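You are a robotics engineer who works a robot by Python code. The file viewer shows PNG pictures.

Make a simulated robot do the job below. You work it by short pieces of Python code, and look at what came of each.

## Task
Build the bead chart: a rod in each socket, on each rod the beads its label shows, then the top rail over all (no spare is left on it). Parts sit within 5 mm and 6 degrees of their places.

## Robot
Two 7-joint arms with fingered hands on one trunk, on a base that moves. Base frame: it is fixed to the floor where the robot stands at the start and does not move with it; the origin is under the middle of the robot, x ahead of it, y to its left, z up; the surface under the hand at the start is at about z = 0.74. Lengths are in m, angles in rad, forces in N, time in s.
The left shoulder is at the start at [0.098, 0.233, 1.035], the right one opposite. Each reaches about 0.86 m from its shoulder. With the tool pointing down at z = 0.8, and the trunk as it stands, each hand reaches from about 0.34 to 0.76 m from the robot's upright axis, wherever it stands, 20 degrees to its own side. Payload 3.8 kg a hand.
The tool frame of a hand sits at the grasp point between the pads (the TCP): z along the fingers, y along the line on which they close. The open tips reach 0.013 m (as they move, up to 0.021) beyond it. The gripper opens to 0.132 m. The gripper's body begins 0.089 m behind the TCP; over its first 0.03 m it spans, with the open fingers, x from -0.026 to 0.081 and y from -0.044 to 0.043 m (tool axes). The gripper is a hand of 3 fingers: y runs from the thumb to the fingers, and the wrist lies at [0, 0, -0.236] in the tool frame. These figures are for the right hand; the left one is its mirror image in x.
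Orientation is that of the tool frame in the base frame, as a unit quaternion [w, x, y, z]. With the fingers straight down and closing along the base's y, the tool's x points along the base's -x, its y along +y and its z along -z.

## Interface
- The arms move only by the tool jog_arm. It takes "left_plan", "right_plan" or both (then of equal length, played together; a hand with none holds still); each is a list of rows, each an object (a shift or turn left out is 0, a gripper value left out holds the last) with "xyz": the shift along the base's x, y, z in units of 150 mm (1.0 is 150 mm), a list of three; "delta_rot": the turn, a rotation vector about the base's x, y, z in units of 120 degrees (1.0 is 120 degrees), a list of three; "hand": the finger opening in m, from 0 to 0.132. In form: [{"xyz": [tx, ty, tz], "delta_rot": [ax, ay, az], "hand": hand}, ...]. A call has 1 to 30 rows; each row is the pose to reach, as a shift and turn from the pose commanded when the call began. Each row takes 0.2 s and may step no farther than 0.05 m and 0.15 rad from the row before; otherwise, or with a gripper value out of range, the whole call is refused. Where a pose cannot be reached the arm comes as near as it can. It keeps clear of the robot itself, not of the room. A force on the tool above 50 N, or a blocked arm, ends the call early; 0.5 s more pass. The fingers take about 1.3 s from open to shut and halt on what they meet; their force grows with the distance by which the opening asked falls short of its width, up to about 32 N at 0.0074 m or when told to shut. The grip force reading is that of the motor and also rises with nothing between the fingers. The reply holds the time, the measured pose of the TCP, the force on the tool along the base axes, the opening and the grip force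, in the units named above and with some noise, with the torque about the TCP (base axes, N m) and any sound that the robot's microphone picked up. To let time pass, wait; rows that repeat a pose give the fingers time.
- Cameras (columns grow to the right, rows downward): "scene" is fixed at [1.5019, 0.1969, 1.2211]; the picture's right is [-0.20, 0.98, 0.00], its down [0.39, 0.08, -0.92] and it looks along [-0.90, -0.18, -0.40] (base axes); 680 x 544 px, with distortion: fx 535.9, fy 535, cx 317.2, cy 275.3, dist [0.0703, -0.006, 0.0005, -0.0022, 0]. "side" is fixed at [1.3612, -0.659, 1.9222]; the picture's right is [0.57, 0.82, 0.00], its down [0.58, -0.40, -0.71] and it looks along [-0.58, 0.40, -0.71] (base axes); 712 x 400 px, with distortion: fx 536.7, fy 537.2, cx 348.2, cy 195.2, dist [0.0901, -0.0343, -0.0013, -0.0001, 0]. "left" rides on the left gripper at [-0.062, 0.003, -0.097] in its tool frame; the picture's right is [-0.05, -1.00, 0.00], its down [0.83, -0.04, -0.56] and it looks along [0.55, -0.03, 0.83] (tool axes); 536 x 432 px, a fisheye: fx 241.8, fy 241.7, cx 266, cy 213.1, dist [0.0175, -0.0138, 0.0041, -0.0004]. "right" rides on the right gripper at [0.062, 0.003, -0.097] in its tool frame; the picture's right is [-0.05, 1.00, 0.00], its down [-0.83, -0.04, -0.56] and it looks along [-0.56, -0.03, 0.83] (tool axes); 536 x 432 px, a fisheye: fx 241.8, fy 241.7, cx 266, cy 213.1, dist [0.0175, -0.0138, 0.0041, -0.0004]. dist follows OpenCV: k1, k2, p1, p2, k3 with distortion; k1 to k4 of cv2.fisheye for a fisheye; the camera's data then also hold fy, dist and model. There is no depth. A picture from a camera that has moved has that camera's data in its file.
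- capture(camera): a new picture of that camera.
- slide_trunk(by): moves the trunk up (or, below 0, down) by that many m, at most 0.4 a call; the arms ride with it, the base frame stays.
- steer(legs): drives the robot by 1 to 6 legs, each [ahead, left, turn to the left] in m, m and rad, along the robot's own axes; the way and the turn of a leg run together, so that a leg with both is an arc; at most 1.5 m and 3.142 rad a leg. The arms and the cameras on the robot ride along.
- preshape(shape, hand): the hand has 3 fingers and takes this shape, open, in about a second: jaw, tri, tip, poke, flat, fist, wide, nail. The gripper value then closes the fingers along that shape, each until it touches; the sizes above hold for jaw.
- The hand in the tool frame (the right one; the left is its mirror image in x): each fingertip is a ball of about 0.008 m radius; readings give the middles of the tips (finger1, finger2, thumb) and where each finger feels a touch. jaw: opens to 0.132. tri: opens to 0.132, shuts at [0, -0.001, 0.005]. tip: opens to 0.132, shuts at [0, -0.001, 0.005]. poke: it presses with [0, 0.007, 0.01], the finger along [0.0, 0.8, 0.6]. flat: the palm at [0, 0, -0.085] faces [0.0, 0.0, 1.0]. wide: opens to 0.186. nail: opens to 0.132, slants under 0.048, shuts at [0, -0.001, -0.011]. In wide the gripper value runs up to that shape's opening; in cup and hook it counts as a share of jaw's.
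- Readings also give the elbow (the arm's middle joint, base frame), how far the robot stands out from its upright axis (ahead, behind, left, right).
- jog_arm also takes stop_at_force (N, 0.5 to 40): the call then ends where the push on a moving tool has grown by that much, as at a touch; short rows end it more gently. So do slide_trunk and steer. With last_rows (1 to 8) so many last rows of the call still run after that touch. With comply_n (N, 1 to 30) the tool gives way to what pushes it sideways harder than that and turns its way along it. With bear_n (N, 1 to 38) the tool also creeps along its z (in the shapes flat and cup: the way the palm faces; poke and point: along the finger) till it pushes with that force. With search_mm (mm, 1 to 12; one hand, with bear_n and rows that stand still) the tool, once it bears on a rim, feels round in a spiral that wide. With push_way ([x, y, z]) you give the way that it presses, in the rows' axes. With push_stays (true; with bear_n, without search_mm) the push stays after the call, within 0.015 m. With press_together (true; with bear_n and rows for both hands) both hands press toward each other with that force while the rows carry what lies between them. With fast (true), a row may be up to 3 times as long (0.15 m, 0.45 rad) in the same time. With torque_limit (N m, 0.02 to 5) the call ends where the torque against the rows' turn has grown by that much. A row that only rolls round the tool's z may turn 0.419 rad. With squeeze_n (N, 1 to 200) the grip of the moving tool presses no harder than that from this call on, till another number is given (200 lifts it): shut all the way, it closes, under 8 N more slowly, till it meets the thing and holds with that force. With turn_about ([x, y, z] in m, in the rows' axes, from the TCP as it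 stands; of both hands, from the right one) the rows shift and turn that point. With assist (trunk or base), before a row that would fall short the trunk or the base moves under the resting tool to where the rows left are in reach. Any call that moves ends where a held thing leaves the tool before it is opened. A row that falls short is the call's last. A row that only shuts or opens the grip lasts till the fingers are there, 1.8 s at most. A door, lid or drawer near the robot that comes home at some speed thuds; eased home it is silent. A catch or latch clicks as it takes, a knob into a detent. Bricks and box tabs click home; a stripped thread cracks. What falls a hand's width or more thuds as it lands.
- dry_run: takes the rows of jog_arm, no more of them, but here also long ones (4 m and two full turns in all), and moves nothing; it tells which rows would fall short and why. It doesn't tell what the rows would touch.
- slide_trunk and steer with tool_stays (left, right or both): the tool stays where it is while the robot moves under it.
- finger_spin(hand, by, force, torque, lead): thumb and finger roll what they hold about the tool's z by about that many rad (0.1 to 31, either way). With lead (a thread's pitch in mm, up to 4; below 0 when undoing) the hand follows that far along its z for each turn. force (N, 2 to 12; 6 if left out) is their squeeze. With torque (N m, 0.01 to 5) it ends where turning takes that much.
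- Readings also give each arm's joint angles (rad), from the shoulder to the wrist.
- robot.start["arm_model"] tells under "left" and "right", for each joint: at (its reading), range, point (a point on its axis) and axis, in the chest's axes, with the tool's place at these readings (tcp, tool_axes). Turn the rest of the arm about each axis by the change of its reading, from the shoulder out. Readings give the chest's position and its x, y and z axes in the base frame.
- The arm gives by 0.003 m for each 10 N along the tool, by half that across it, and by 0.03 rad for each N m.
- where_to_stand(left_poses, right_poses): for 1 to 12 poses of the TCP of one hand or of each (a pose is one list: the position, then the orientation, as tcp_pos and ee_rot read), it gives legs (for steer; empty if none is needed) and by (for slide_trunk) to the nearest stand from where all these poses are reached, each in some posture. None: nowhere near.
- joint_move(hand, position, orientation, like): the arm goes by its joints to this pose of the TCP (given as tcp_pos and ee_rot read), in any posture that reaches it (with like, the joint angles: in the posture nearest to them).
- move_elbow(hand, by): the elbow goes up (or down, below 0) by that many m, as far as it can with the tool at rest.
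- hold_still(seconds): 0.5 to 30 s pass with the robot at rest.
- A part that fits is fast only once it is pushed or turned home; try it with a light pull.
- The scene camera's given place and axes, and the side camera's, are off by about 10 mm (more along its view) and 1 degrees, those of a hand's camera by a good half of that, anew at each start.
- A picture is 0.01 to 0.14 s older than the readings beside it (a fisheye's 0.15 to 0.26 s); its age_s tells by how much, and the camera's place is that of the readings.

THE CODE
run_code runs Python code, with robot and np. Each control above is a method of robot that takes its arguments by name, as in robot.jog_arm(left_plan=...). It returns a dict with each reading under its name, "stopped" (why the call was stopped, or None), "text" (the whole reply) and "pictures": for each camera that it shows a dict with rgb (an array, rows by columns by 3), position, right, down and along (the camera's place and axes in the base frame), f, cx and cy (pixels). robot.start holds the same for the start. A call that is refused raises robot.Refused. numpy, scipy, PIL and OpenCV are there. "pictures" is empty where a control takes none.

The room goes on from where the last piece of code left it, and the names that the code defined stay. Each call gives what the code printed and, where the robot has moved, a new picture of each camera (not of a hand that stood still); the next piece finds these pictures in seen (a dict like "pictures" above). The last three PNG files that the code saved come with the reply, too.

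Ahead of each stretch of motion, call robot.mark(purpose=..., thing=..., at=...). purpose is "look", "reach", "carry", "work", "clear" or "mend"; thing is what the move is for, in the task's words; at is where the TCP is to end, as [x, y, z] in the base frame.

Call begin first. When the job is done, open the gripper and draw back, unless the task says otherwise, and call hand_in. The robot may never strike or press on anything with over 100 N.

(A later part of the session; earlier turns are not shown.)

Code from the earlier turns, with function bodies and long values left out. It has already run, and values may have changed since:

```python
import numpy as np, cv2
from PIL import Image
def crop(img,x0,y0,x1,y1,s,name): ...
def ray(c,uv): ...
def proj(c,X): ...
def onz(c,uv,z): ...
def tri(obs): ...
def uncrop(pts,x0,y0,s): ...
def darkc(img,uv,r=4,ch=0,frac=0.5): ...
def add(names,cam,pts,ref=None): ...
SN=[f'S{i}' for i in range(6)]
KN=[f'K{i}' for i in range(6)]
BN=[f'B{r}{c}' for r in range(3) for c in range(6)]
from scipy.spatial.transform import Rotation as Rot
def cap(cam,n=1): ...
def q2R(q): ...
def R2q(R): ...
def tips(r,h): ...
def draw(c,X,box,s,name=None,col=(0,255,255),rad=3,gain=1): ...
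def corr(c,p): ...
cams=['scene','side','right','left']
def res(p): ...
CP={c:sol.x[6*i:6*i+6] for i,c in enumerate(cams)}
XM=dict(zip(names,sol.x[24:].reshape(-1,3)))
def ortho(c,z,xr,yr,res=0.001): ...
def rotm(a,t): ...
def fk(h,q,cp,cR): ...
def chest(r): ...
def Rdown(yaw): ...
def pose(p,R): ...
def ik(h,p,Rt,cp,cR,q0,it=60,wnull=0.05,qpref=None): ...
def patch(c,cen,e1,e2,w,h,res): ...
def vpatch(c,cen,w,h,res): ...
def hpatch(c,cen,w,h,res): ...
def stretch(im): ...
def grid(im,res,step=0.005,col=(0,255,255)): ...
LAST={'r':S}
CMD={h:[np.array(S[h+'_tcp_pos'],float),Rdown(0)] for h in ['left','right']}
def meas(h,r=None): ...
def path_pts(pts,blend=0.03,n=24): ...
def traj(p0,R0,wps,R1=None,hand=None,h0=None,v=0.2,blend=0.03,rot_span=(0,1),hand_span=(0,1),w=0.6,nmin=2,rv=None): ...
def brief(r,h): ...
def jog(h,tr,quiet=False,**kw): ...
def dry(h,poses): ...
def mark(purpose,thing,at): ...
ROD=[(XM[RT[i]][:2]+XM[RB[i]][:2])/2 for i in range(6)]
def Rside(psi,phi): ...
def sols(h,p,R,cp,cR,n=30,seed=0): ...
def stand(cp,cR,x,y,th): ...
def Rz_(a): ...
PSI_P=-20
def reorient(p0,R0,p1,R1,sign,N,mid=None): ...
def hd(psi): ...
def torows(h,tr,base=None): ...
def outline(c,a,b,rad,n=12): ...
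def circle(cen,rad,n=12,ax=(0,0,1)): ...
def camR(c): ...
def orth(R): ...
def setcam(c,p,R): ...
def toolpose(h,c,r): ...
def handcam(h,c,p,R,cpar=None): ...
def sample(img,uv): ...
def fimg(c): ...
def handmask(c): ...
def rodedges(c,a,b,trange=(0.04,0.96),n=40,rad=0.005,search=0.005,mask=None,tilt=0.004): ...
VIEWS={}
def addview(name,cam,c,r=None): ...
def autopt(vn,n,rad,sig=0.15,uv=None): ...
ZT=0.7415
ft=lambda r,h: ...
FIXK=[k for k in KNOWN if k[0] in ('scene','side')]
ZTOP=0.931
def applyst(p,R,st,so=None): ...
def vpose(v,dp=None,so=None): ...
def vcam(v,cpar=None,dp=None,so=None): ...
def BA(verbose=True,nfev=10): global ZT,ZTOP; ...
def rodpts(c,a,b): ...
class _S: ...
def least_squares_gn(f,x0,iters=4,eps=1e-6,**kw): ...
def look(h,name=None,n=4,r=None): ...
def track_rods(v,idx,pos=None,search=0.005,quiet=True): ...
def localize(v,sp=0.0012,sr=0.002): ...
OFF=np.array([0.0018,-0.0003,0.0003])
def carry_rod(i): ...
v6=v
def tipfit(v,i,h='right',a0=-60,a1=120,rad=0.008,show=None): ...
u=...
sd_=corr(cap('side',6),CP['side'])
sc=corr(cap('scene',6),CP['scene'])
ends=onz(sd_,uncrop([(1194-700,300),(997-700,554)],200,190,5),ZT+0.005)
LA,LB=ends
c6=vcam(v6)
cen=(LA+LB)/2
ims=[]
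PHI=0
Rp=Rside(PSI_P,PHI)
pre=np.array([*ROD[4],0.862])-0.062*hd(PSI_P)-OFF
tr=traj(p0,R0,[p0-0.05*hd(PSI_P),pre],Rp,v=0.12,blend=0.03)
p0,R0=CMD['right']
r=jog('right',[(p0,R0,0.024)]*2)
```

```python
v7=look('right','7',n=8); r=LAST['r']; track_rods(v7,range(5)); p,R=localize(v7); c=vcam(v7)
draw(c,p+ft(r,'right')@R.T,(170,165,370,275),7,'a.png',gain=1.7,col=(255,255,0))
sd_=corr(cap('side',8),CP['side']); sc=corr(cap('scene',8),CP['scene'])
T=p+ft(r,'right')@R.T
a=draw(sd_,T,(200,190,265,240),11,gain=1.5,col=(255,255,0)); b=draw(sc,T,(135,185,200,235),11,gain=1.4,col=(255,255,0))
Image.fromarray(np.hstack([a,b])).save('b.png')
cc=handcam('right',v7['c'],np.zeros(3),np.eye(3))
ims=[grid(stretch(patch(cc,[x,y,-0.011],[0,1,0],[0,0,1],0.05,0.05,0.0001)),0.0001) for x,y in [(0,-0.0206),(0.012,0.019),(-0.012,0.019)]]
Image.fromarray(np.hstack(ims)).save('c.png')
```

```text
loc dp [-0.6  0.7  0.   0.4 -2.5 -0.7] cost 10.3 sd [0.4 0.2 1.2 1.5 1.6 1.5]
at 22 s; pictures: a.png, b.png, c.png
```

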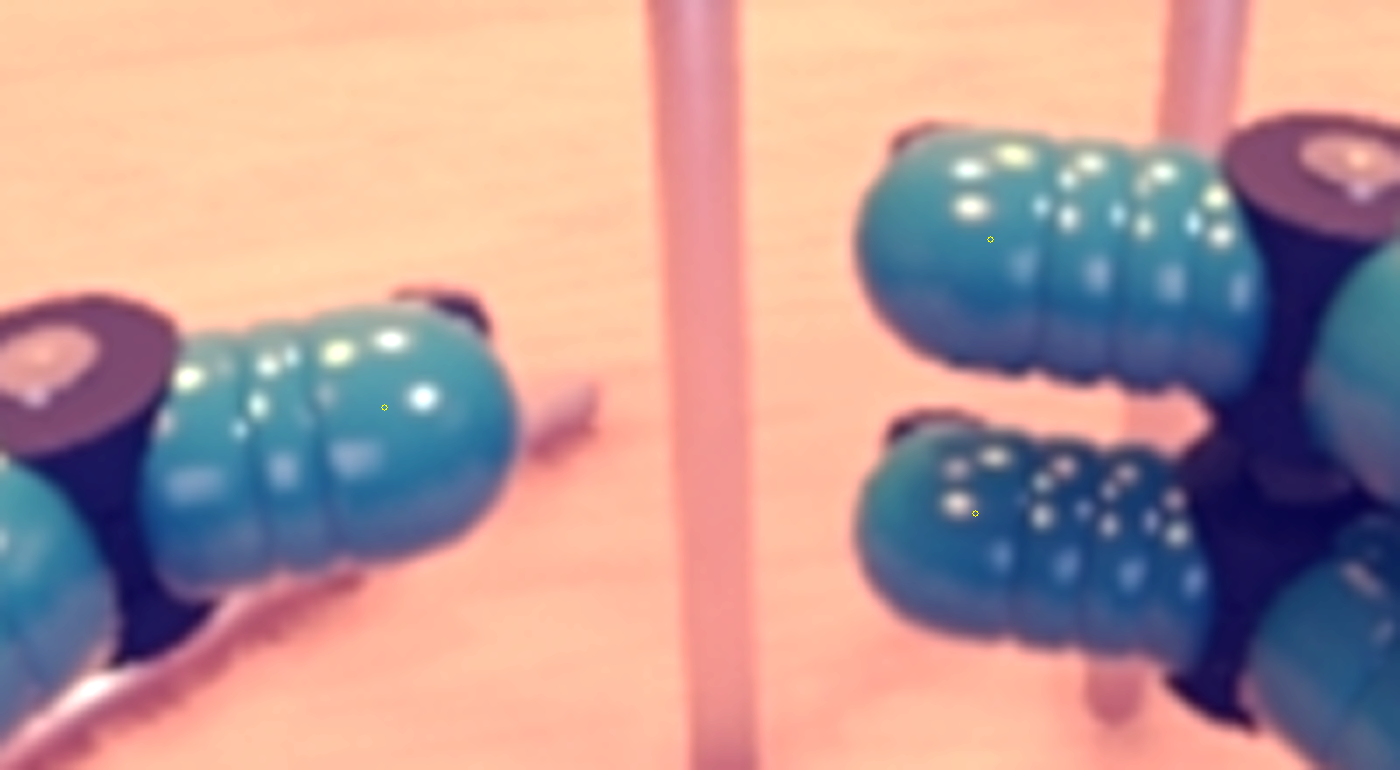

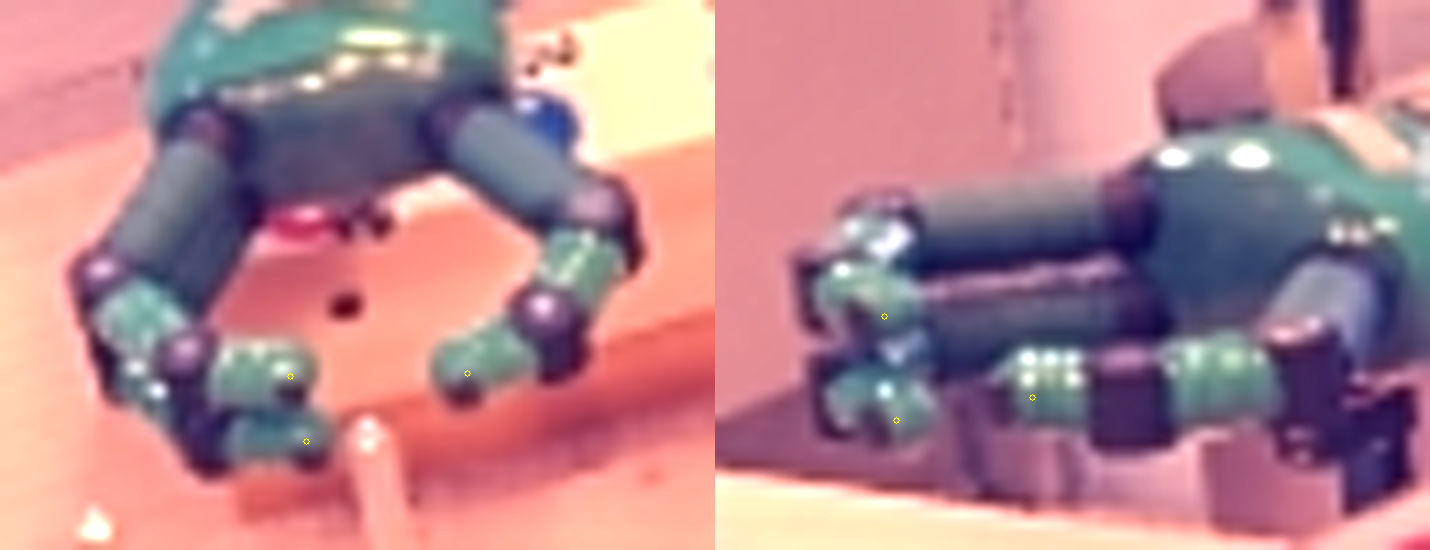

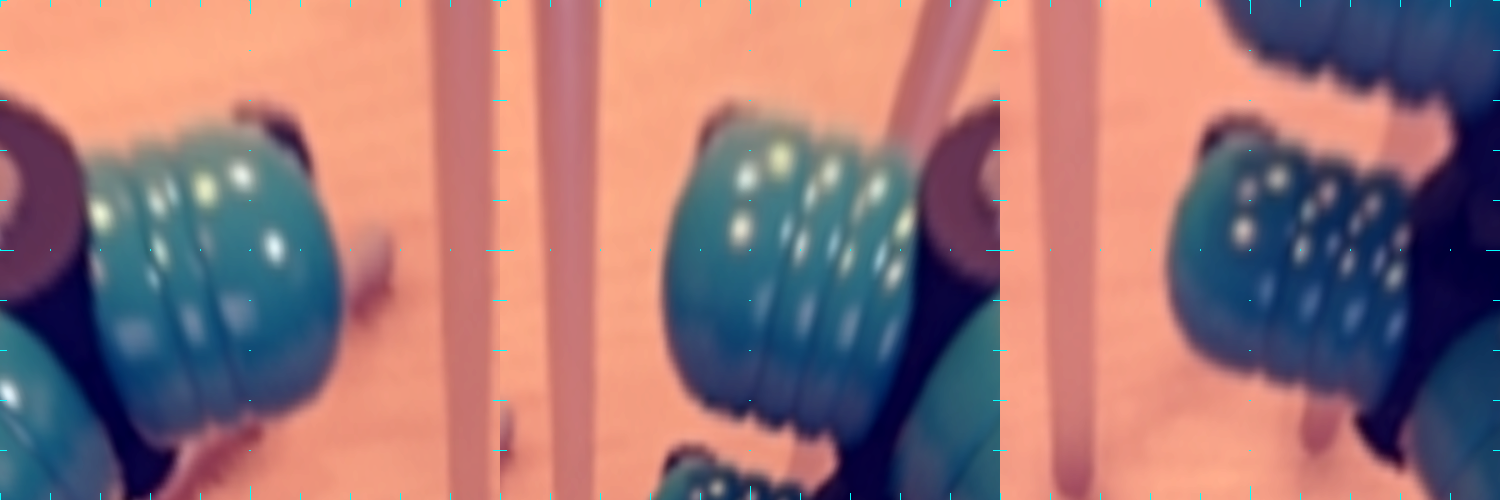

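```python
u=(LB-LA)/np.linalg.norm(LB-LA); psiL=np.degrees(np.arctan2(-u[1],-u[0])); print(psiL)
G=(LA+LB)/2-u*0.010
RL=Rside(psiL,90)
def segdist(a,b,c,d,n=25):
    A=a+(b-a)*np.linspace(0,1,n)[:,None]; t=np.clip((A-c)@(d-c)/((d-c)@(d-c)),0,1)
    return np.linalg.norm(A-(c+t[:,None]*(d-c)),axis=1).min()
def capsules(h,q,cp,cR):
    x,R,pts,_=fk(h,q,cp,cR); s=1 if h=='right' else -1
    T=lambda a:x+R@np.array([s*a[0],a[1],a[2]])
    return [('upper',pts[1],pts[3],0.058),('fore',pts[3],pts[5],0.056),('wrist',pts[5],T([0,0,-0.12]),0.048),('cam',T([0.04,0,-0.11]),T([0.065,0,-0.105]),0.022),('brk',T([-0.04,0,-0.1]),T([-0.04,0,-0.14]),0.018),
            ('knuckles',T([0,-0.045,-0.04]),T([0,0.045,-0.04]),0.028)]
def clearance(h,q,cp,cR,obst):
    best={}
    for n,a,b,r_ in capsules(h,q,cp,cR):
        for on,c_,d_,ro in obst:
            dd=segdist(a,b,c_,d_)-r_-ro
            if n not in best or dd<best[n][0]: best[n]=(round(float(dd),3),on)
    return best
STANDING=[0,1,2,3,4]; PLACED=[]
CUPS={'A':(0.42,0.15),'B':(0.605,0.32),'C':(0.627,0.46),'D':(0.727,-0.145)}
def obstacles():
    o=[(f'rod{i}',np.array([*ROD[i],0.745]),np.array([*ROD[i],0.926]),0.005) for i in STANDING]
    o+=[(f'set{i}',np.array([*XM[SN[i]][:2],0.78]),np.array([*XM[SN[i]][:2],0.94]),0.005) for i in PLACED]
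    for k,xy in CUPS.items():
        for a in np.linspace(0,2*np.pi,10,endpoint=False):
            e=np.array([np.cos(a),np.sin(a),0]); o.append(('cup'+k,np.array([*xy,0.745])+0.028*e,np.array([*xy,0.9])+0.045*e,0.004))
    return o
def simulate(h,tr,cp,cR,q=None,every=3,obst=None):
    q=np.array(LAST['r'][h+'_joint angles']) if q is None else q; obst=obst or obstacles()
    for k,(p,R,g) in enumerate(tr):
        q,e,er,pts=ik(h,p,R,cp,cR,q)
        if k%every==every-1 or k==len(tr)-1:
            cl=clearance(h,q,cp,cR,obst); m=min(cl,key=lambda n:cl[n][0]); print(k,np.round(q,2),round(e,3),round(er,2),'elbow',np.round(pts[3],2),m,cl[m],'fore',cl['fore'])
    return q
cp,cR=chest(LAST['r']); p0,R0=CMD['right']
p1=np.array([0.405,-0.29,0.83])
tr,roll,an=reorient(p0,R0,p1,RL,-1,23,mid=[0.39,-0.31,0.89]); print(roll,an)
q=simulate('right',tr,cp,cR)
r=robot.dry_run(right_plan=torows('right',tr)); print(r['text'])
c2=cp+[0.13,0,0]
q=simulate('right',traj(p1+[0.13,0,0],RL,[[*G[:2],0.79],[*G[:2],0.742]]),c2,cR,q,every=2)
```

```text
116.19752971582339
-2.3770953266239347 1.5707963267948968
2 [ 0.85  0.81 -0.16  1.97 -0.25 -1.15  2.32] 0.0 0.0 elbow [-0.03 -0.44  0.8 ] knuckles (0.083, 'rod4') fore (0.249, 'rod4')
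5 [ 0.99  0.95 -0.25  2.02  0.06 -1.4   2.  ] 0.0 0.0 elbow [ 0.   -0.46  0.84] knuckles (0.087, 'rod4') fore (0.252, 'rod4')
8 [ 1.15  1.04 -0.33  1.98  0.36 -1.57  1.69] 0.0 0.0 elbow [ 0.03 -0.46  0.89] knuckles (0.083, 'rod4') fore (0.249, 'rod4')
11 [ 1.31  1.07 -0.4   1.88  0.63 -1.68  1.36] 0.0 0.0 elbow [ 0.06 -0.46  0.92] knuckles (0.08, 'rod4') fore (0.239, 'rod4')
14 [ 1.45  1.07 -0.48  1.71  0.85 -1.75  1.  ] 0.0 0.0 elbow [ 0.08 -0.45  0.95] knuckles (0.082, 'rod4') fore (0.22, 'rod4')
17 [ 1.57  1.03 -0.55  1.5   1.03 -1.81  0.6 ] 0.0 0.0 elbow [ 0.1  -0.43  0.96] knuckles (0.09, 'rod4') fore (0.193, 'rod4')
20 [ 1.68  0.95 -0.63  1.21  1.15 -1.86  0.16] 0.0 0.0 elbow [ 0.12 -0.4   0.98] brk (0.093, 'rod4') fore (0.157, 'rod4')
22 [ 1.73  0.91 -0.66  1.06  1.18 -1.88 -0.04] 0.0 0.0 elbow [ 0.13 -0.38  0.99] brk (0.082, 'rod4') fore (0.14, 'rod4')
every row is in reach
right fingertips at the last pose, as now bent (base frame): [[0.417, -0.271, 0.841], [0.427, -0.293, 0.841], [0.386, -0.3, 0.842]]
1 [ 1.68  0.91 -0.68  0.99  1.16 -1.8  -0.12] 0.0 0.0 elbow [ 0.26 -0.38  0.97] knuckles (0.037, 'rod4') fore (0.053, 'rod4')
3 [ 1.62  0.88 -0.69  0.95  1.14 -1.71 -0.15] 0.0 0.0 elbow [ 0.25 -0.38  0.95] fore (0.024, 'rod4') fore (0.024, 'rod4')
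at 22 s; pictures: scene, side
```

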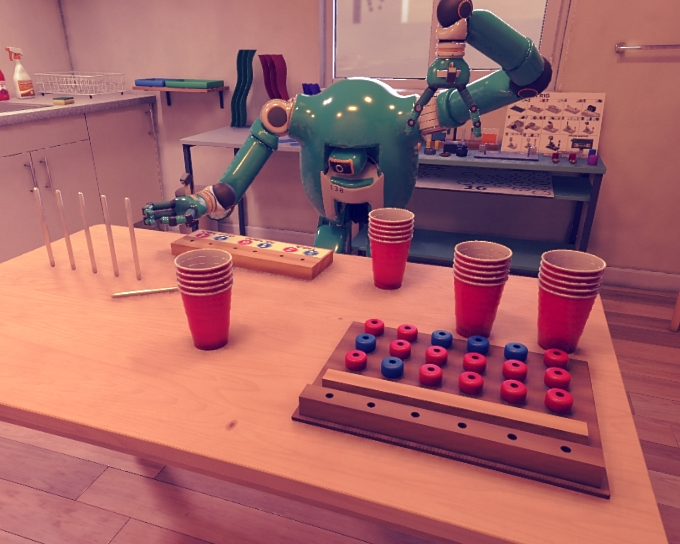

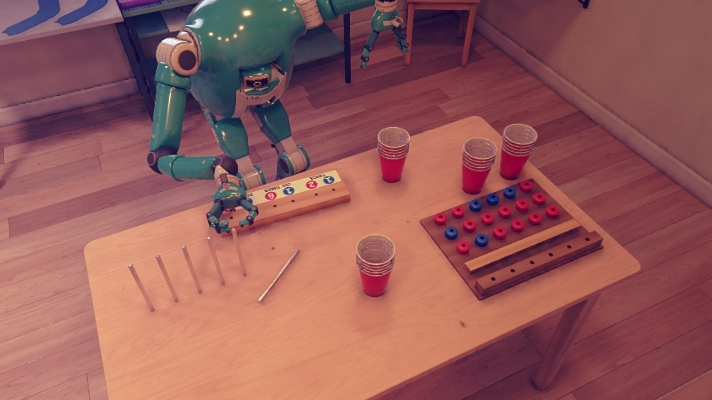

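```python
mark('mend','fallen rod',[*G[:2],0.745])
p1=np.array([0.40,-0.322,0.83])
tr,roll,an=reorient(p0,R0,p1,RL,-1,23,mid=[0.39,-0.335,0.885])
r=jog('right',tr); print(r['right_joint angles'],r['right_elbow'])
cp,cR=chest(r); d=np.array([0.135,0.035,0])
for f in (0.3,0.6,0.8,1): print(clearance('right',r['right_joint angles'],cp+d*f,cR,obstacles()))
q=simulate('right',traj(p1+d,RL,[[*G[:2],0.79],[*G[:2],0.742]]),cp+d,cR,every=1)
```

```text
t=27.1 right p=[ 0.3992 -0.3217  0.8291] err_mm=[-0.8  0.3 -0.9] rot_err=[ 0.002 -0.001 -0.001] F=[0.1, 0.0, 0.3] T=[-0.02, 0.02, 0.03] w=0.023 gf=0.0 stop=None
    right joints allow a turn about the tool's z of: [3.142, -2.793]
[1.695, 0.963, -0.628, 1.065, 1.183, -1.881, -0.099] [0.1213, -0.3988, 0.9827]
{'upper': (0.274, 'rod3'), 'fore': (0.114, 'rod4'), 'wrist': (0.056, 'rod4'), 'cam': (0.12, 'rod4'), 'brk': (0.044, 'rod4'), 'knuckles': (0.073, 'rod4')}
{'upper': (0.236, 'rod4'), 'fore': (0.105, 'rod4'), 'wrist': (0.053, 'rod4'), 'cam': (0.115, 'rod4'), 'brk': (0.044, 'rod4'), 'knuckles': (0.065, 'rod4')}
{'upper': (0.211, 'rod4'), 'fore': (0.099, 'rod4'), 'wrist': (0.059, 'rod4'), 'cam': (0.119, 'rod4'), 'brk': (0.057, 'rod4'), 'knuckles': (0.061, 'rod4')}
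{'upper': (0.186, 'rod4'), 'fore': (0.093, 'rod4'), 'wrist': (0.072, 'rod4'), 'cam': (0.128, 'rod4'), 'brk': (0.076, 'rod4'), 'knuckles': (0.064, 'rod4')}
0 [ 1.69  0.96 -0.64  1.03  1.17 -1.86 -0.14] 0.0 0.0 elbow [ 0.26 -0.36  0.98] knuckles (0.055, 'rod4') fore (0.083, 'rod4')
1 [ 1.66  0.96 -0.65  0.97  1.16 -1.8  -0.2 ] 0.0 0.0 elbow [ 0.25 -0.36  0.97] knuckles (0.038, 'rod4') fore (0.058, 'rod4')
2 [ 1.61  0.94 -0.65  0.93  1.15 -1.73 -0.22] 0.0 0.0 elbow [ 0.25 -0.36  0.96] knuckles (0.033, 'rod4') fore (0.036, 'rod4')
3 [ 1.59  0.93 -0.66  0.93  1.14 -1.7  -0.22] 0.0 0.0 elbow [ 0.25 -0.36  0.95] fore (0.029, 'rod4') fore (0.029, 'rod4')
at 27 s; pictures: scene, right, side
```

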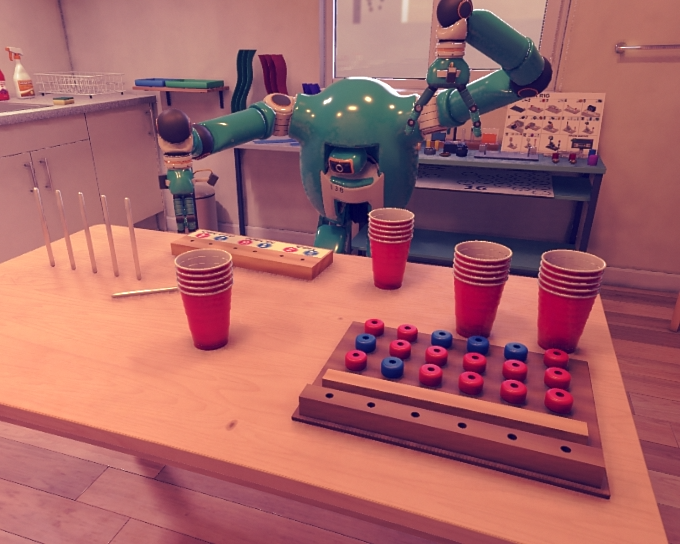

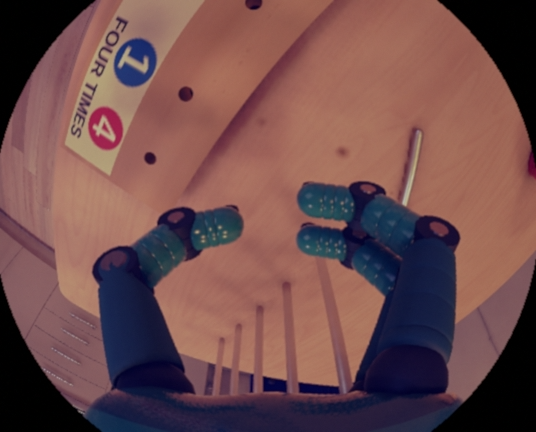

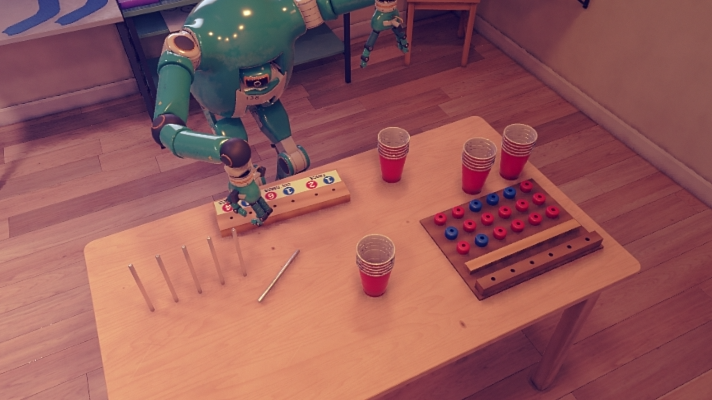

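```python
v8=look('right','8',n=6); track_rods(v8,range(5),quiet=False)
print([autopt('8',n,r_,sg) for n,r_,sg in [('S0',9,0.2),('S1',10,0.2),('kn1',9,0.4)]]); localize(v8)
r=robot.steer(legs=[[0.135,0.035,0]]); LAST['r']=r
print(r['right_tcp_pos'],r['right_ee_rot'],r['robot x, y, heading'],r['chest position'],r['stopped'],r['right_elbow'],r['left_tcp_pos'])
```

```text
0 22 10.16 [2.  1.9] [0.04 0.54]
1 23 9.86 [2.1 2.6] [0.04 0.58]
2 20 9.63 [2. 2.] [0.04 0.49]
3 25 9.7 [2. 2.] [0.04 0.61]
4 27 9.7 [1.7 1.8] [0.11 0.72]
[array([2.3, 1. ]), array([2.4, 1.2]), array([2.5, 0.9])]
loc dp [-2.1 -0.1 -0.5  0.1 -0.3 -0.5] cost 10.2 sd [0.2 0.1 0.3 1.8 1.6 0.7]
[0.534, -0.288, 0.8287] [0.0, 0.529, 0.849, 0.002] [-0.12, 0.0327, -0.004] [-0.067, 0.0327, 1.0265] None [0.2539, -0.3611, 0.9861] [0.3768, 0.2827, 1.0481]
at 29 s; pictures: scene, right, left, side
```

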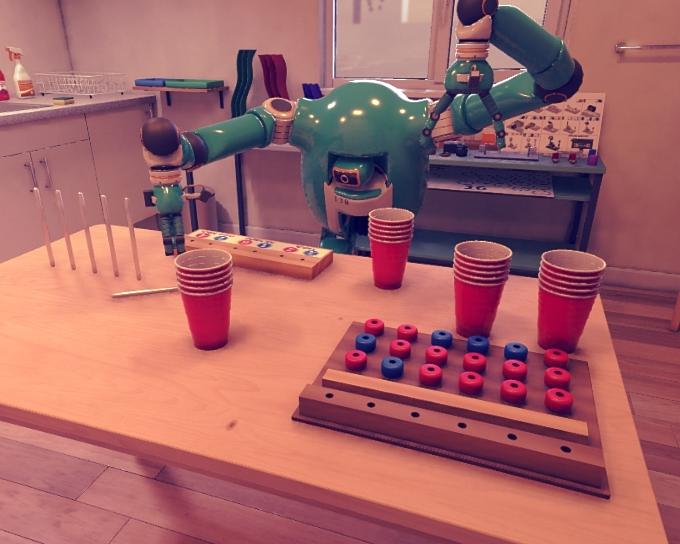

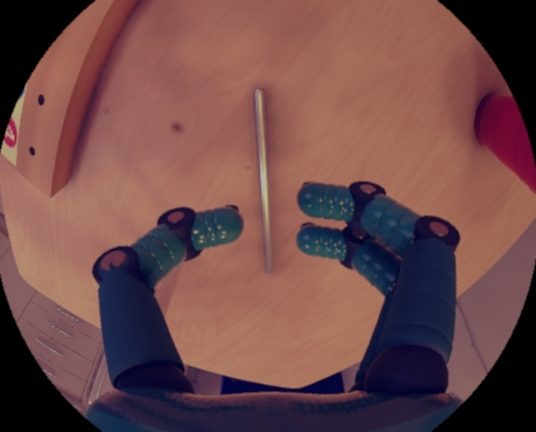

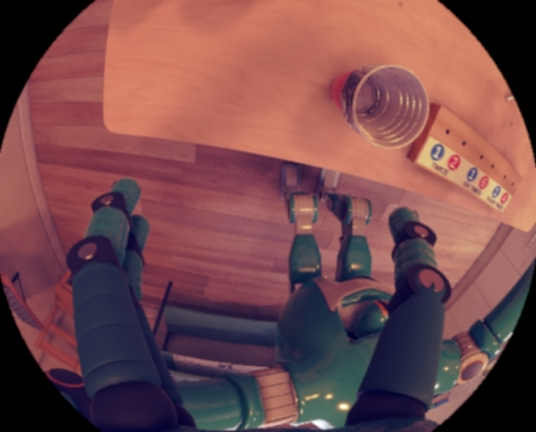

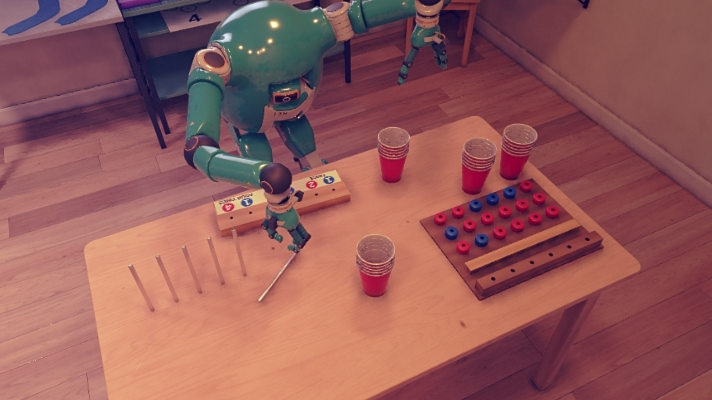

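```python
CUR=0
for vv in VIEWS.values(): vv['st']=0
STAND={0:np.zeros(3)}
v9=look('right','9',n=6)
CMD['right']=[v9['p'].copy(),RL.copy()]
print([autopt('9',n,r_,sg) for n,r_,sg in [('S0',7,0.25),('S1',7,0.25),('kn1',8,0.4)]])
for vn in ['0right','1','2','3']:
    vv=VIEWS[vn]; a0,a1=((-20,100) if vn=='0right' else (-50,85))
    vv['tips']=[(ft(vv['r'],'right')[i],tipfit(vv,i,a0=a0,a1=a1)[0]) for i in range(3)]
for vn in ['7']:
    vv=VIEWS[vn]; vv['tips']=[(ft(vv['r'],'right')[i],tipfit(vv,i,a0=-80,a1=30)[0]) for i in range(3)]
LOOSE={'2':0.003,'2L':0.003,'9':0.003,'6':0.002,'8':0.001}
def BA(verbose=True,iters=3):
    global ZTOP,ZT
    pn=sorted({n for v in VIEWS.values() for n in v['pts'] if not(n[0]=='T' and n[1].isdigit())})
    hv=[k for k,v in VIEWS.items() if v['cam'] in ('left','right')]
    x0=np.r_[np.concatenate([CP[c] for c in cams]),np.concatenate([VIEWS[k]['dp'] for k in hv]),np.array([XM[n] for n in pn]).ravel(),np.array(ROD).ravel(),ZTOP]
    i1=24+6*len(hv); i2=i1+3*len(pn)
    for v in VIEWS.values(): v['rr']={i:ray(dict(v['c'],right=np.eye(3)[0],down=np.eye(3)[1],along=np.eye(3)[2]),e[:,:2]) for i,e in v['rods'].items()}
    def unpack(x):
        return {c:x[6*i:6*i+6] for i,c in enumerate(cams)},{k:x[24+6*i:30+6*i] for i,k in enumerate(hv)},dict(zip(pn,x[i1:i2].reshape(-1,3))),x[i2:i2+12].reshape(6,2),x[-1]
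    def f(x,rep=False):
        cp_,dp_,X,rod,zt=unpack(x); r=[]
        for i in range(6): X[f'T{i}']=np.r_[rod[i],zt]
        for i,c in enumerate(cams):
            s=1 if i<2 else 0.5
            r+=[cp_[c][:3]/(np.array([.007,.007,.014])*s),cp_[c][3:]/(0.012*s)]
        for k,v in VIEWS.items():
            c=vcam(v,cp_[v['cam']],dp_.get(k)); Rc=camR(c)
            if k in dp_: r+=[dp_[k][:3]/LOOSE.get(k,0.0006),dp_[k][3:]/0.002]
            if v['pts']:
                ns=list(v['pts']); e=proj(c,[X[n] for n in ns])-np.array([v['pts'][n][0] for n in ns]); r.append((e/np.array([v['pts'][n][1] for n in ns])[:,None]).ravel())
            if rep: print(k,('pts rms',round(np.sqrt((e**2).mean()),2),ns[np.abs(e).max(1).argmax()],np.round(e[np.abs(e).max(1).argmax()],2)) if v['pts'] else '','dp',np.round(dp_.get(k,np.zeros(6))*1000,1))
            for i,d in v['rr'].items():
                w=rod[i]-c['position'][:2]; nrm=np.array([w[1],-w[0],0])/np.linalg.norm(w)
                ee=(d@(Rc.T@nrm))*c['f']; r.append(ee/(0.12*np.sqrt(len(ee))))
                if rep and np.abs(ee.mean())>0.25: print('    rod',i,np.round(ee.mean(),2))
            if v['tips']:
                cc=handcam(v['cam'],v['c'],np.zeros(3),np.eye(3),cp_[v['cam']]); e=proj(cc,[t for t,_ in v['tips']])-np.array([u for _,u in v['tips']]); r.append(e.ravel()/1.2)
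                if rep: print('    tips',np.round(e,1).tolist())
        for c,Xk,uv in FIXK: r.append((proj(vcam(VIEWS['0'+c],cp_[c]),Xk)[0]-uv)/0.8)
        for grp in [SN,KN,BN,['TC0','TC1','TC2','TC3'],['L0','L1','L2','L3'],['kn0','kn1']]:
            z=np.array([X[n][2] for n in grp]); r.append((z-z.mean())/0.0001)
        Sx=np.array([X[n][:2] for n in SN]); d=Sx[5]-Sx[0]; d/=np.linalg.norm(d); r.append((Sx[1:5]-Sx[0])@[d[1],-d[0]]/0.00005)
        sp=np.diff(Sx@d); r.append(np.array([sp[0]-sp[2],sp[2]-sp[4],sp[1]-sp[3]])/0.00005)
        return np.concatenate(r)
    s=least_squares_gn(f,x0,iters=iters)
    cp_,dp_,X,rod,ZTOP=unpack(s.x); CP.update(cp_); XM.update(X)
    for k in hv: VIEWS[k]['dp']=dp_[k]
    for i in range(6): ROD[i]=rod[i]
    ZT=XM['kn1'][2]; sd=np.sqrt(np.diag(np.linalg.inv(s.jac.T@s.jac)))
    print('cost',round(2*s.cost,1),len(s.fun),len(s.x))
    if verbose: f(s.x,True)
    for i,c in enumerate(cams): print(c,np.round(CP[c][:3]*1000,1),np.round(np.degrees(CP[c][3:]),2),'sd',np.round(sd[6*i:6*i+3]*1000,1))
BA()
print(np.array(ROD),ZT,ZTOP); print(np.array([XM[n] for n in SN]))
p4,R4=vpose(VIEWS['4']); print('rod in tool at the failed grasp',R4.T@(np.array([*ROD[5],p4[2]])-p4))
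c=vcam(v9); e=rodedges(c,LA,LB); print(len(e),np.round(np.median(e[:,3])*1000,2),np.round(e[[0,-1],4]*1000,1),np.round(e[[0,-1],2],2))
draw(c,rodpts(c,LA,LB),(200,70,330,290),5,'a.png',gain=1.5,rad=2,col=(0,0,255))
```

```text
[array([-0.2,  0.4]), array([-0.2,  0.6]), array([0.2, 0. ])]
cost 156.8 1953 223
0scene ('pts rms', np.float64(0.1), 'TC0', array([-0.2,  0.5])) dp [0. 0. 0. 0. 0. 0.]
0side ('pts rms', np.float64(0.12), 'TC3', array([-0.45,  0.27])) dp [0. 0. 0. 0. 0. 0.]
0right ('pts rms', np.float64(0.33), 'TC3', array([0.57, 1.06])) dp [-0.6 -0.3  0.7 -0.3 -0.6  0.1]
    tips [[-0.5, -0.1], [-0.3, 1.5], [0.6, 0.5]]
0left ('pts rms', np.float64(0.11), 'kn1', array([-0.04,  0.34])) dp [-0.2 -0.3  0.  -0.6  0.6  0.2]
    tips [[0.9, -0.4], [-1.5, 0.8], [-0.3, -0.9]]
1 ('pts rms', np.float64(0.18), 'B20', array([-0.4,  0.1])) dp [ 0.1  0.  -0.  -0.7 -0.5 -0.5]
    tips [[0.7, -1.7], [0.4, -0.1], [1.2, 0.8]]
2 ('pts rms', np.float64(0.05), 'S3', array([-0.05,  0.09])) dp [ 1.7 -0.6 -0.6  0.6 -0.1  0.1]
    tips [[-0.4, -1.9], [0.2, 0.3], [-1.2, 0.6]]
3 ('pts rms', np.float64(0.17), 'T5', array([-0.13,  0.31])) dp [ 0.4 -0.1 -0.5 -0.5  0.5  0.3]
    tips [[-0.1, -1.0], [0.2, 0.3], [0.2, 2.2]]
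2L ('pts rms', np.float64(0.04), 'S3', array([-0.05,  0.06])) dp [ 1.6  0.1 -0.1  0.4 -0.3 -0.7]
4 ('pts rms', np.float64(0.22), 'kn1', array([-0.29, -0.14])) dp [ 0.6  0.2  0.3 -0.6 -0.8  0.7]
6 ('pts rms', np.float64(0.12), 'kn1', array([0.11, 0.13])) dp [-0.4  0.4 -1.6 -0.6  0.9  1.3]
7  dp [-0.1  0.5  0.  -0.1 -2.7 -1.2]
    tips [[0.6, 1.0], [1.8, -0.6], [-0.2, -1.4]]
8 ('pts rms', np.float64(0.13), 'kn1', array([-0.23,  0.06])) dp [-0.8 -0.9 -0.5 -0.2 -0.3 -0.5]
9 ('pts rms', np.float64(0.09), 'kn1', array([-0.07,  0.19])) dp [-0.7 -0.4 -0.3 -0.1 -0.3 -0.6]
scene [ -1.   -7.7 -17.8] [0.03 0.6  0.57] sd [1.6 1.6 1.4]
side [4.5 2.3 5.9] [-0.73 -0.31  0.88] sd [2.6 3.  1.5]
right [-0.5  0.5 -5. ] [ 0.28 -0.25 -0.47] sd [0.2 0.2 0.5]
left [-1.1 -5.1 -0.2] [-0.08 -0.22  0.04] sd [0.6 0.6 0.7]
[[ 0.4533 -0.6403]
 [ 0.4632 -0.5809]
 [ 0.4731 -0.5219]
 [ 0.4831 -0.4627]
 [ 0.493  -0.4034]
 [ 0.5029 -0.3443]] 0.7404007412725842 0.9303450113541063
[[ 0.3149 -0.3489  0.7746]
 [ 0.3285 -0.2957  0.7746]
 [ 0.3465 -0.2253  0.7745]
 [ 0.3601 -0.1721  0.7745]
 [ 0.3781 -0.1017  0.7746]
 [ 0.3917 -0.0485  0.7746]]
rod in tool at the failed grasp [0.0009 0.0006 0.0042]
8 10.09 [-4.3 -2.2] [0.04 0.89]
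at 29 s; pictures: a.png
```

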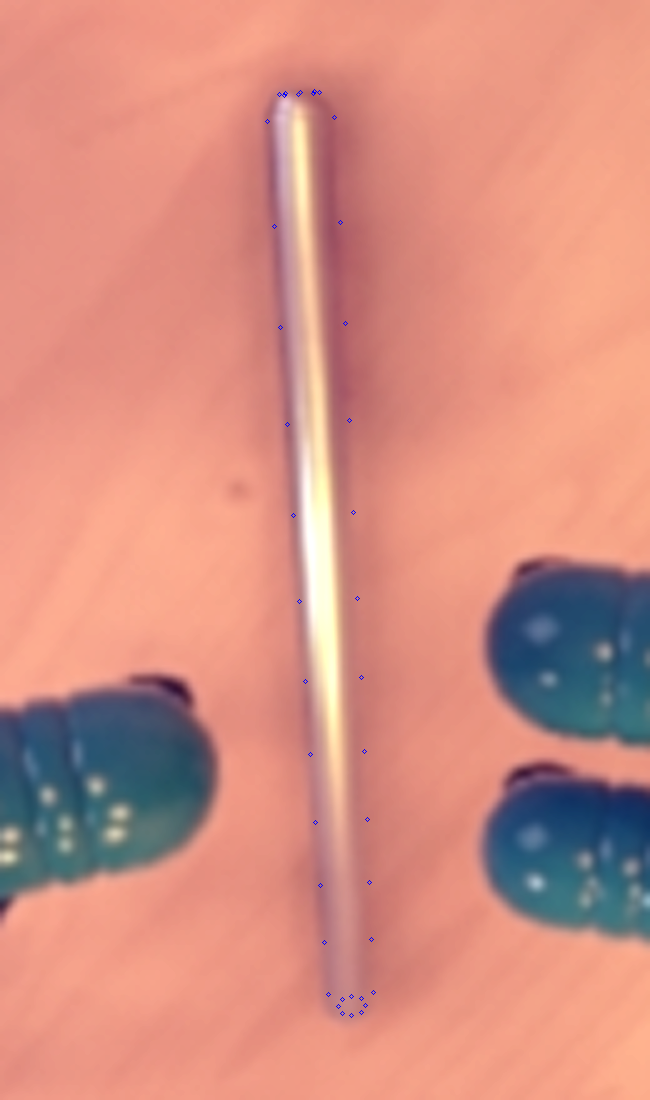

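```python
q_=onz(c,uncrop([(300,94),(301,120),(346.5,990)],200,70,5),ZT+0.005)
u=(q_[2]-q_[1]); u/=np.linalg.norm(u); LA=q_[1]+u*((q_[0]-q_[1])@u); LB=LA+0.19*u
psiL=np.degrees(np.arctan2(-u[1],-u[0])); RL=Rside(psiL,90); G=LA+u*0.085; print(LA,LB,psiL,G)
p9,R9=vpose(v9); print(p9,Rot.from_matrix(R9@CMD['right'][1].T).as_rotvec())
CMD['right']=[p9.copy(),R9.copy()]
p0,R0=CMD['right']
tgt=np.r_[G[:2],ZT+0.008]
tr=traj(p0,R0,[[*G[:2],0.79],tgt],RL,v=0.1,blend=0.03,rot_span=(0,0.7))
r=jog('right',tr)
cp,cR=chest(r); print(clearance('right',r['right_joint angles'],cp,cR,obstacles()),r['right_elbow'])
```

```text
[ 0.5074 -0.2438  0.7454] [ 0.5904 -0.4148  0.7454] 115.88898912715172 [ 0.5445 -0.3203  0.7454]
[ 0.5338 -0.2889  0.8299] [ 0.002  -0.0037 -0.0014]
t=30.7 right p=[ 0.545  -0.3201  0.7476] err_mm=[ 0.5  0.2 -0.8] rot_err=[ 0.003 -0.002  0.005] F=[1.1, -0.1, 0.2] T=[0.02, -0.03, -0.01] w=0.023 gf=0.0 stop=None
    right joints allow a turn about the tool's z of: [3.316, -2.793]
{'upper': (0.186, 'rod4'), 'fore': (0.029, 'rod4'), 'wrist': (0.044, 'rod4'), 'cam': (0.096, 'rod4'), 'brk': (0.06, 'rod4'), 'knuckles': (0.03, 'rod4')} [0.2519, -0.3636, 0.9526]
at 31 s; pictures: scene, right, side
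```

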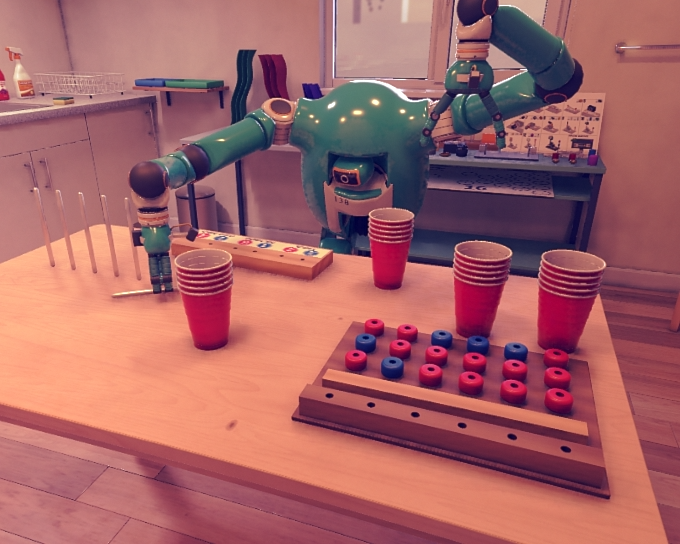

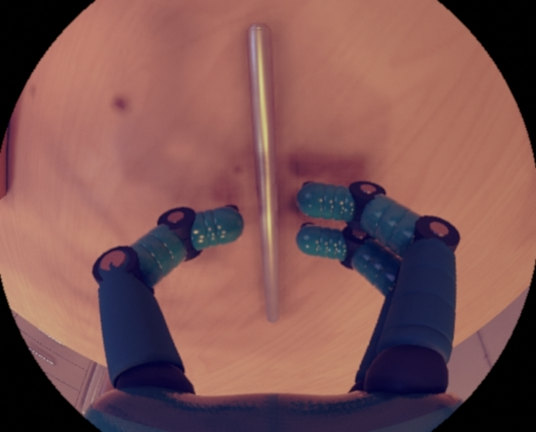

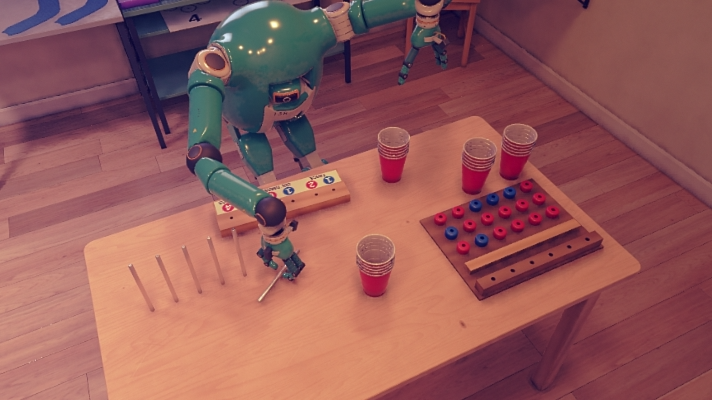

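```python
p0,R0=CMD['right']
r=jog('right',[(p0,R0,None)]*4,bear_n=3); print(r['right_fingertips'])
p0,R0=CMD['right']
r=jog('right',[(p0,R0,0.0)]*3,bear_n=3,squeeze_n=5); print(r['right_fingertips'])
v10=look('right',n=6); c=vcam(v10)
draw(c,None,(195,155,345,275),8,'a.png',gain=1.7)
```

```text
t=31.8 right p=[ 0.5451 -0.3185  0.7446] err_mm=[0. 0. 0.] rot_err=[ 0.003 -0.002  0.005] F=[0.1, 0.5, -0.4] T=[-0.01, 0.04, -0.02] w=0.023 gf=0.1 stop=None
    left_mean force: [0.29, 0.05, -0.01] | right_mean force: [0.0, -0.07, -0.15] | right joints allow a turn about the tool's z of: [3.316, -2.793]
[[0.0121, 0.02, -0.0112], [-0.0118, 0.02, -0.0108], [0.0001, -0.0206, -0.0119]]
t=34.0 right p=[ 0.5454 -0.3181  0.7444] err_mm=[0. 0. 0.] rot_err=[ 0.002 -0.004  0.005] F=[1.4, 0.8, 3.1] T=[0.0, 0.04, -0.02] w=0.0029 gf=4.7 stop=None
    left_mean force: [-0.06, 0.05, 0.19] | right_mean force: [0.41, 0.02, 3.16] | right_touch: [[0.0117, 0.0023, -0.0032], [-0.0106, 0.0027, -0.0031], [-0.0006, -0.0065, -0.0028]] | right joints allow a turn about the tool's z of: [3.316, -2.793]
[[0.0128, 0.008, -0.0107], [-0.0117, 0.0082, -0.0114], [-0.0002, -0.012, -0.0119]]
at 34 s; pictures: scene, right, side, a.png
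```

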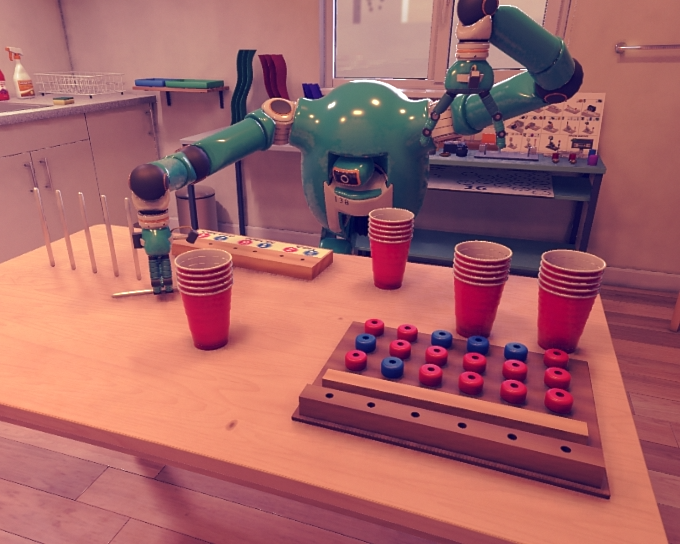

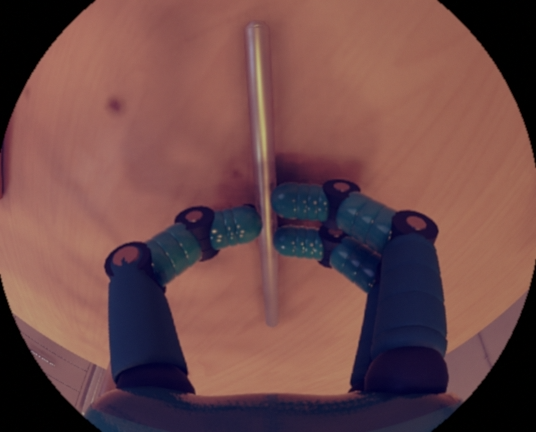

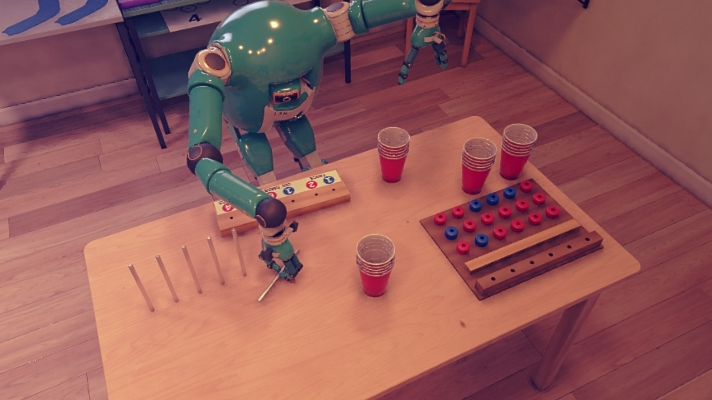

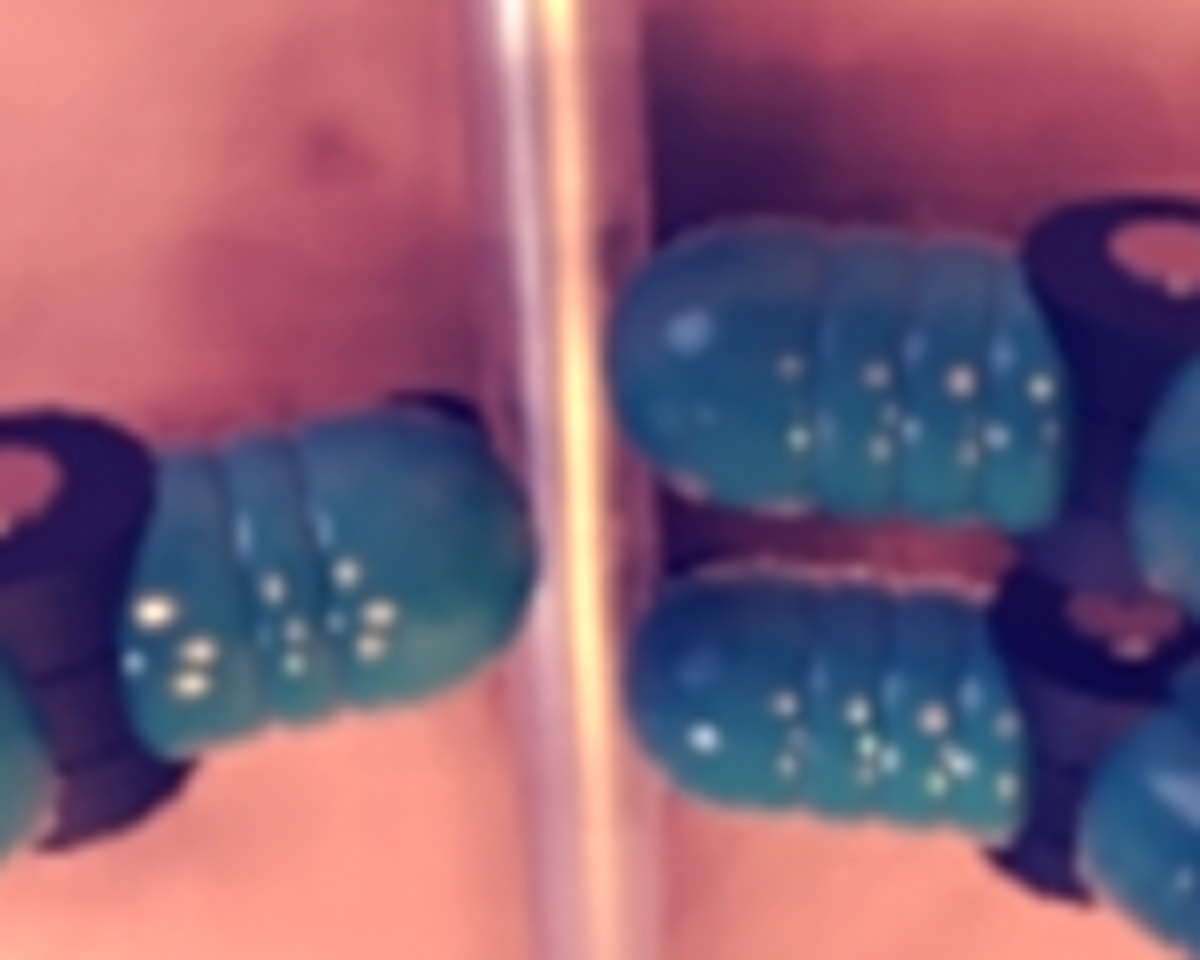

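```python
p0,R0=CMD['right']
r=jog('right',[(p0,R0,0.018)]+[(p0+[0,0,-0.002*k],R0,0.018) for k in (1,2,3,4)],stop_at_force=2.5); print(r['right_fingertips'])
```

```text
t=36.6 right p=[ 0.5465 -0.3197  0.7362] err_mm=[0. 0. 0.] rot_err=[ 0.003 -0.002  0.005] F=[-0.1, 0.2, 2.2] T=[0.01, -0.01, 0.0] w=0.0163 gf=0.1 stop=stopped in row 5 (right hand): the force on the tool changed by as much as was asked; the commanded pose now lies on the row's line, as far along as the tool got
    right_touch: [-, -, [-0.0016, -0.018, -0.0028]] | right joints allow a turn about the tool's z of: [3.316, -2.793] | stopped in row 5 (right hand): the force on the tool changed by as much as was asked; the commanded pose now lies on the row's line, as far along as the tool got
[[0.0121, 0.0174, -0.0109], [-0.0123, 0.0167, -0.0107], [0.0, -0.0185, -0.0126]]
at 37 s; pictures: scene, right, side
```

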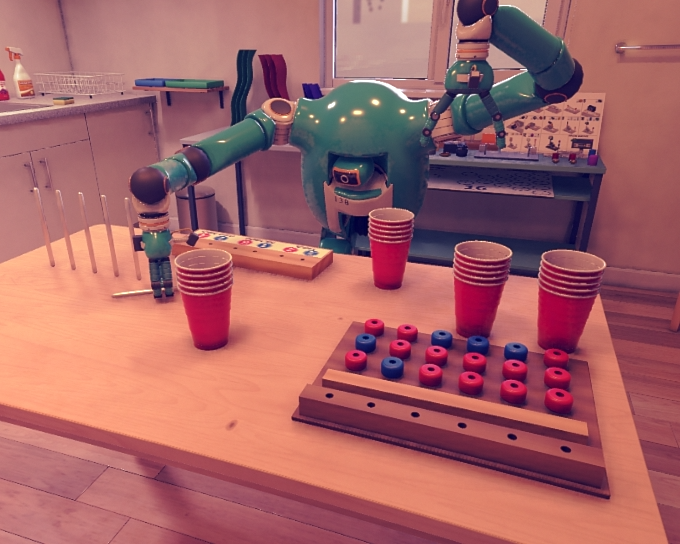

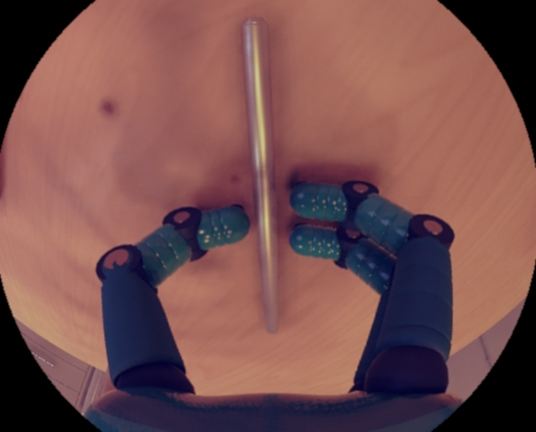

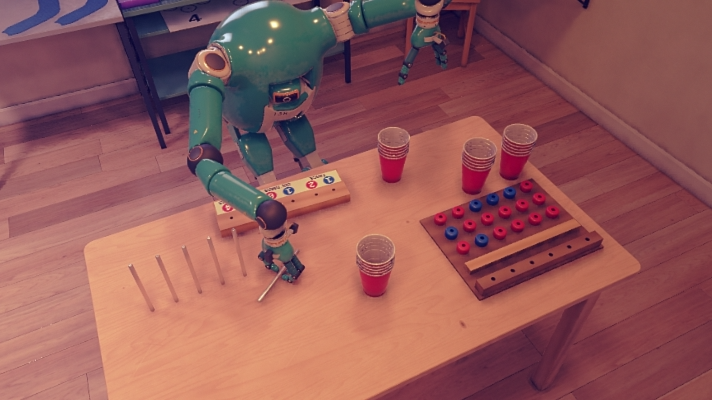

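```python
p0,R0=CMD['right']
r=jog('right',[(p0,R0,0.0)]*2,bear_n=3,squeeze_n=5); print(r['right_fingertips'])
va=look('right',n=4)
p0,R0=CMD['right']
r=jog('right',[(p0+[0,0,z],R0,None) for z in (0.005,0.012,0.018,0.018)]); print(r['right_fingertips'])
vb=look('right',n=4)
a=draw(vcam(va),None,(215,165,325,275),6,gain=1.7); b=draw(vcam(vb),None,(215,165,325,275),6,gain=1.7)
Image.fromarray(np.hstack([a,b])).save('a.png')
```

```text
t=38.3 right p=[ 0.5457 -0.3201  0.7368] err_mm=[0. 0. 0.] rot_err=[ 0.004 -0.005  0.005] F=[0.2, 0.7, 3.1] T=[-0.01, -0.02, -0.01] w=0.0069 gf=5.3 stop=None
    left_mean force: [0.05, 0.33, -0.1] | right_mean force: [-0.03, -0.25, 3.31] | right_touch: [[0.0114, 0.0075, -0.0066], [-0.0122, 0.0055, -0.0082], [0.0004, -0.0049, -0.01]] | right joints allow a turn about the tool's z of: [3.316, -2.793]
[[0.0114, 0.0097, -0.0108], [-0.0122, 0.0105, -0.0115], [0.0002, -0.0127, -0.0129]]
t=39.6 right p=[ 0.5454 -0.3208  0.7523] err_mm=[-0.3 -0.7 -2.5] rot_err=[ 0.003 -0.002  0.005] F=[-0.7, 0.4, -1.2] T=[0.03, 0.0, 0.0] w=0.0035 gf=4.4 stop=None
    right_touch: [[0.0082, 0.0045, -0.0058], [-0.0133, 0.004, -0.0029], [-0.0023, -0.0047, -0.0037]] | right joints allow a turn about the tool's z of: [3.316, -2.793]
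[[0.0114, 0.0097, -0.0108], [-0.0124, 0.0098, -0.0109], [0.0, -0.011, -0.012]]
at 40 s; pictures: scene, right, side, a.png
```

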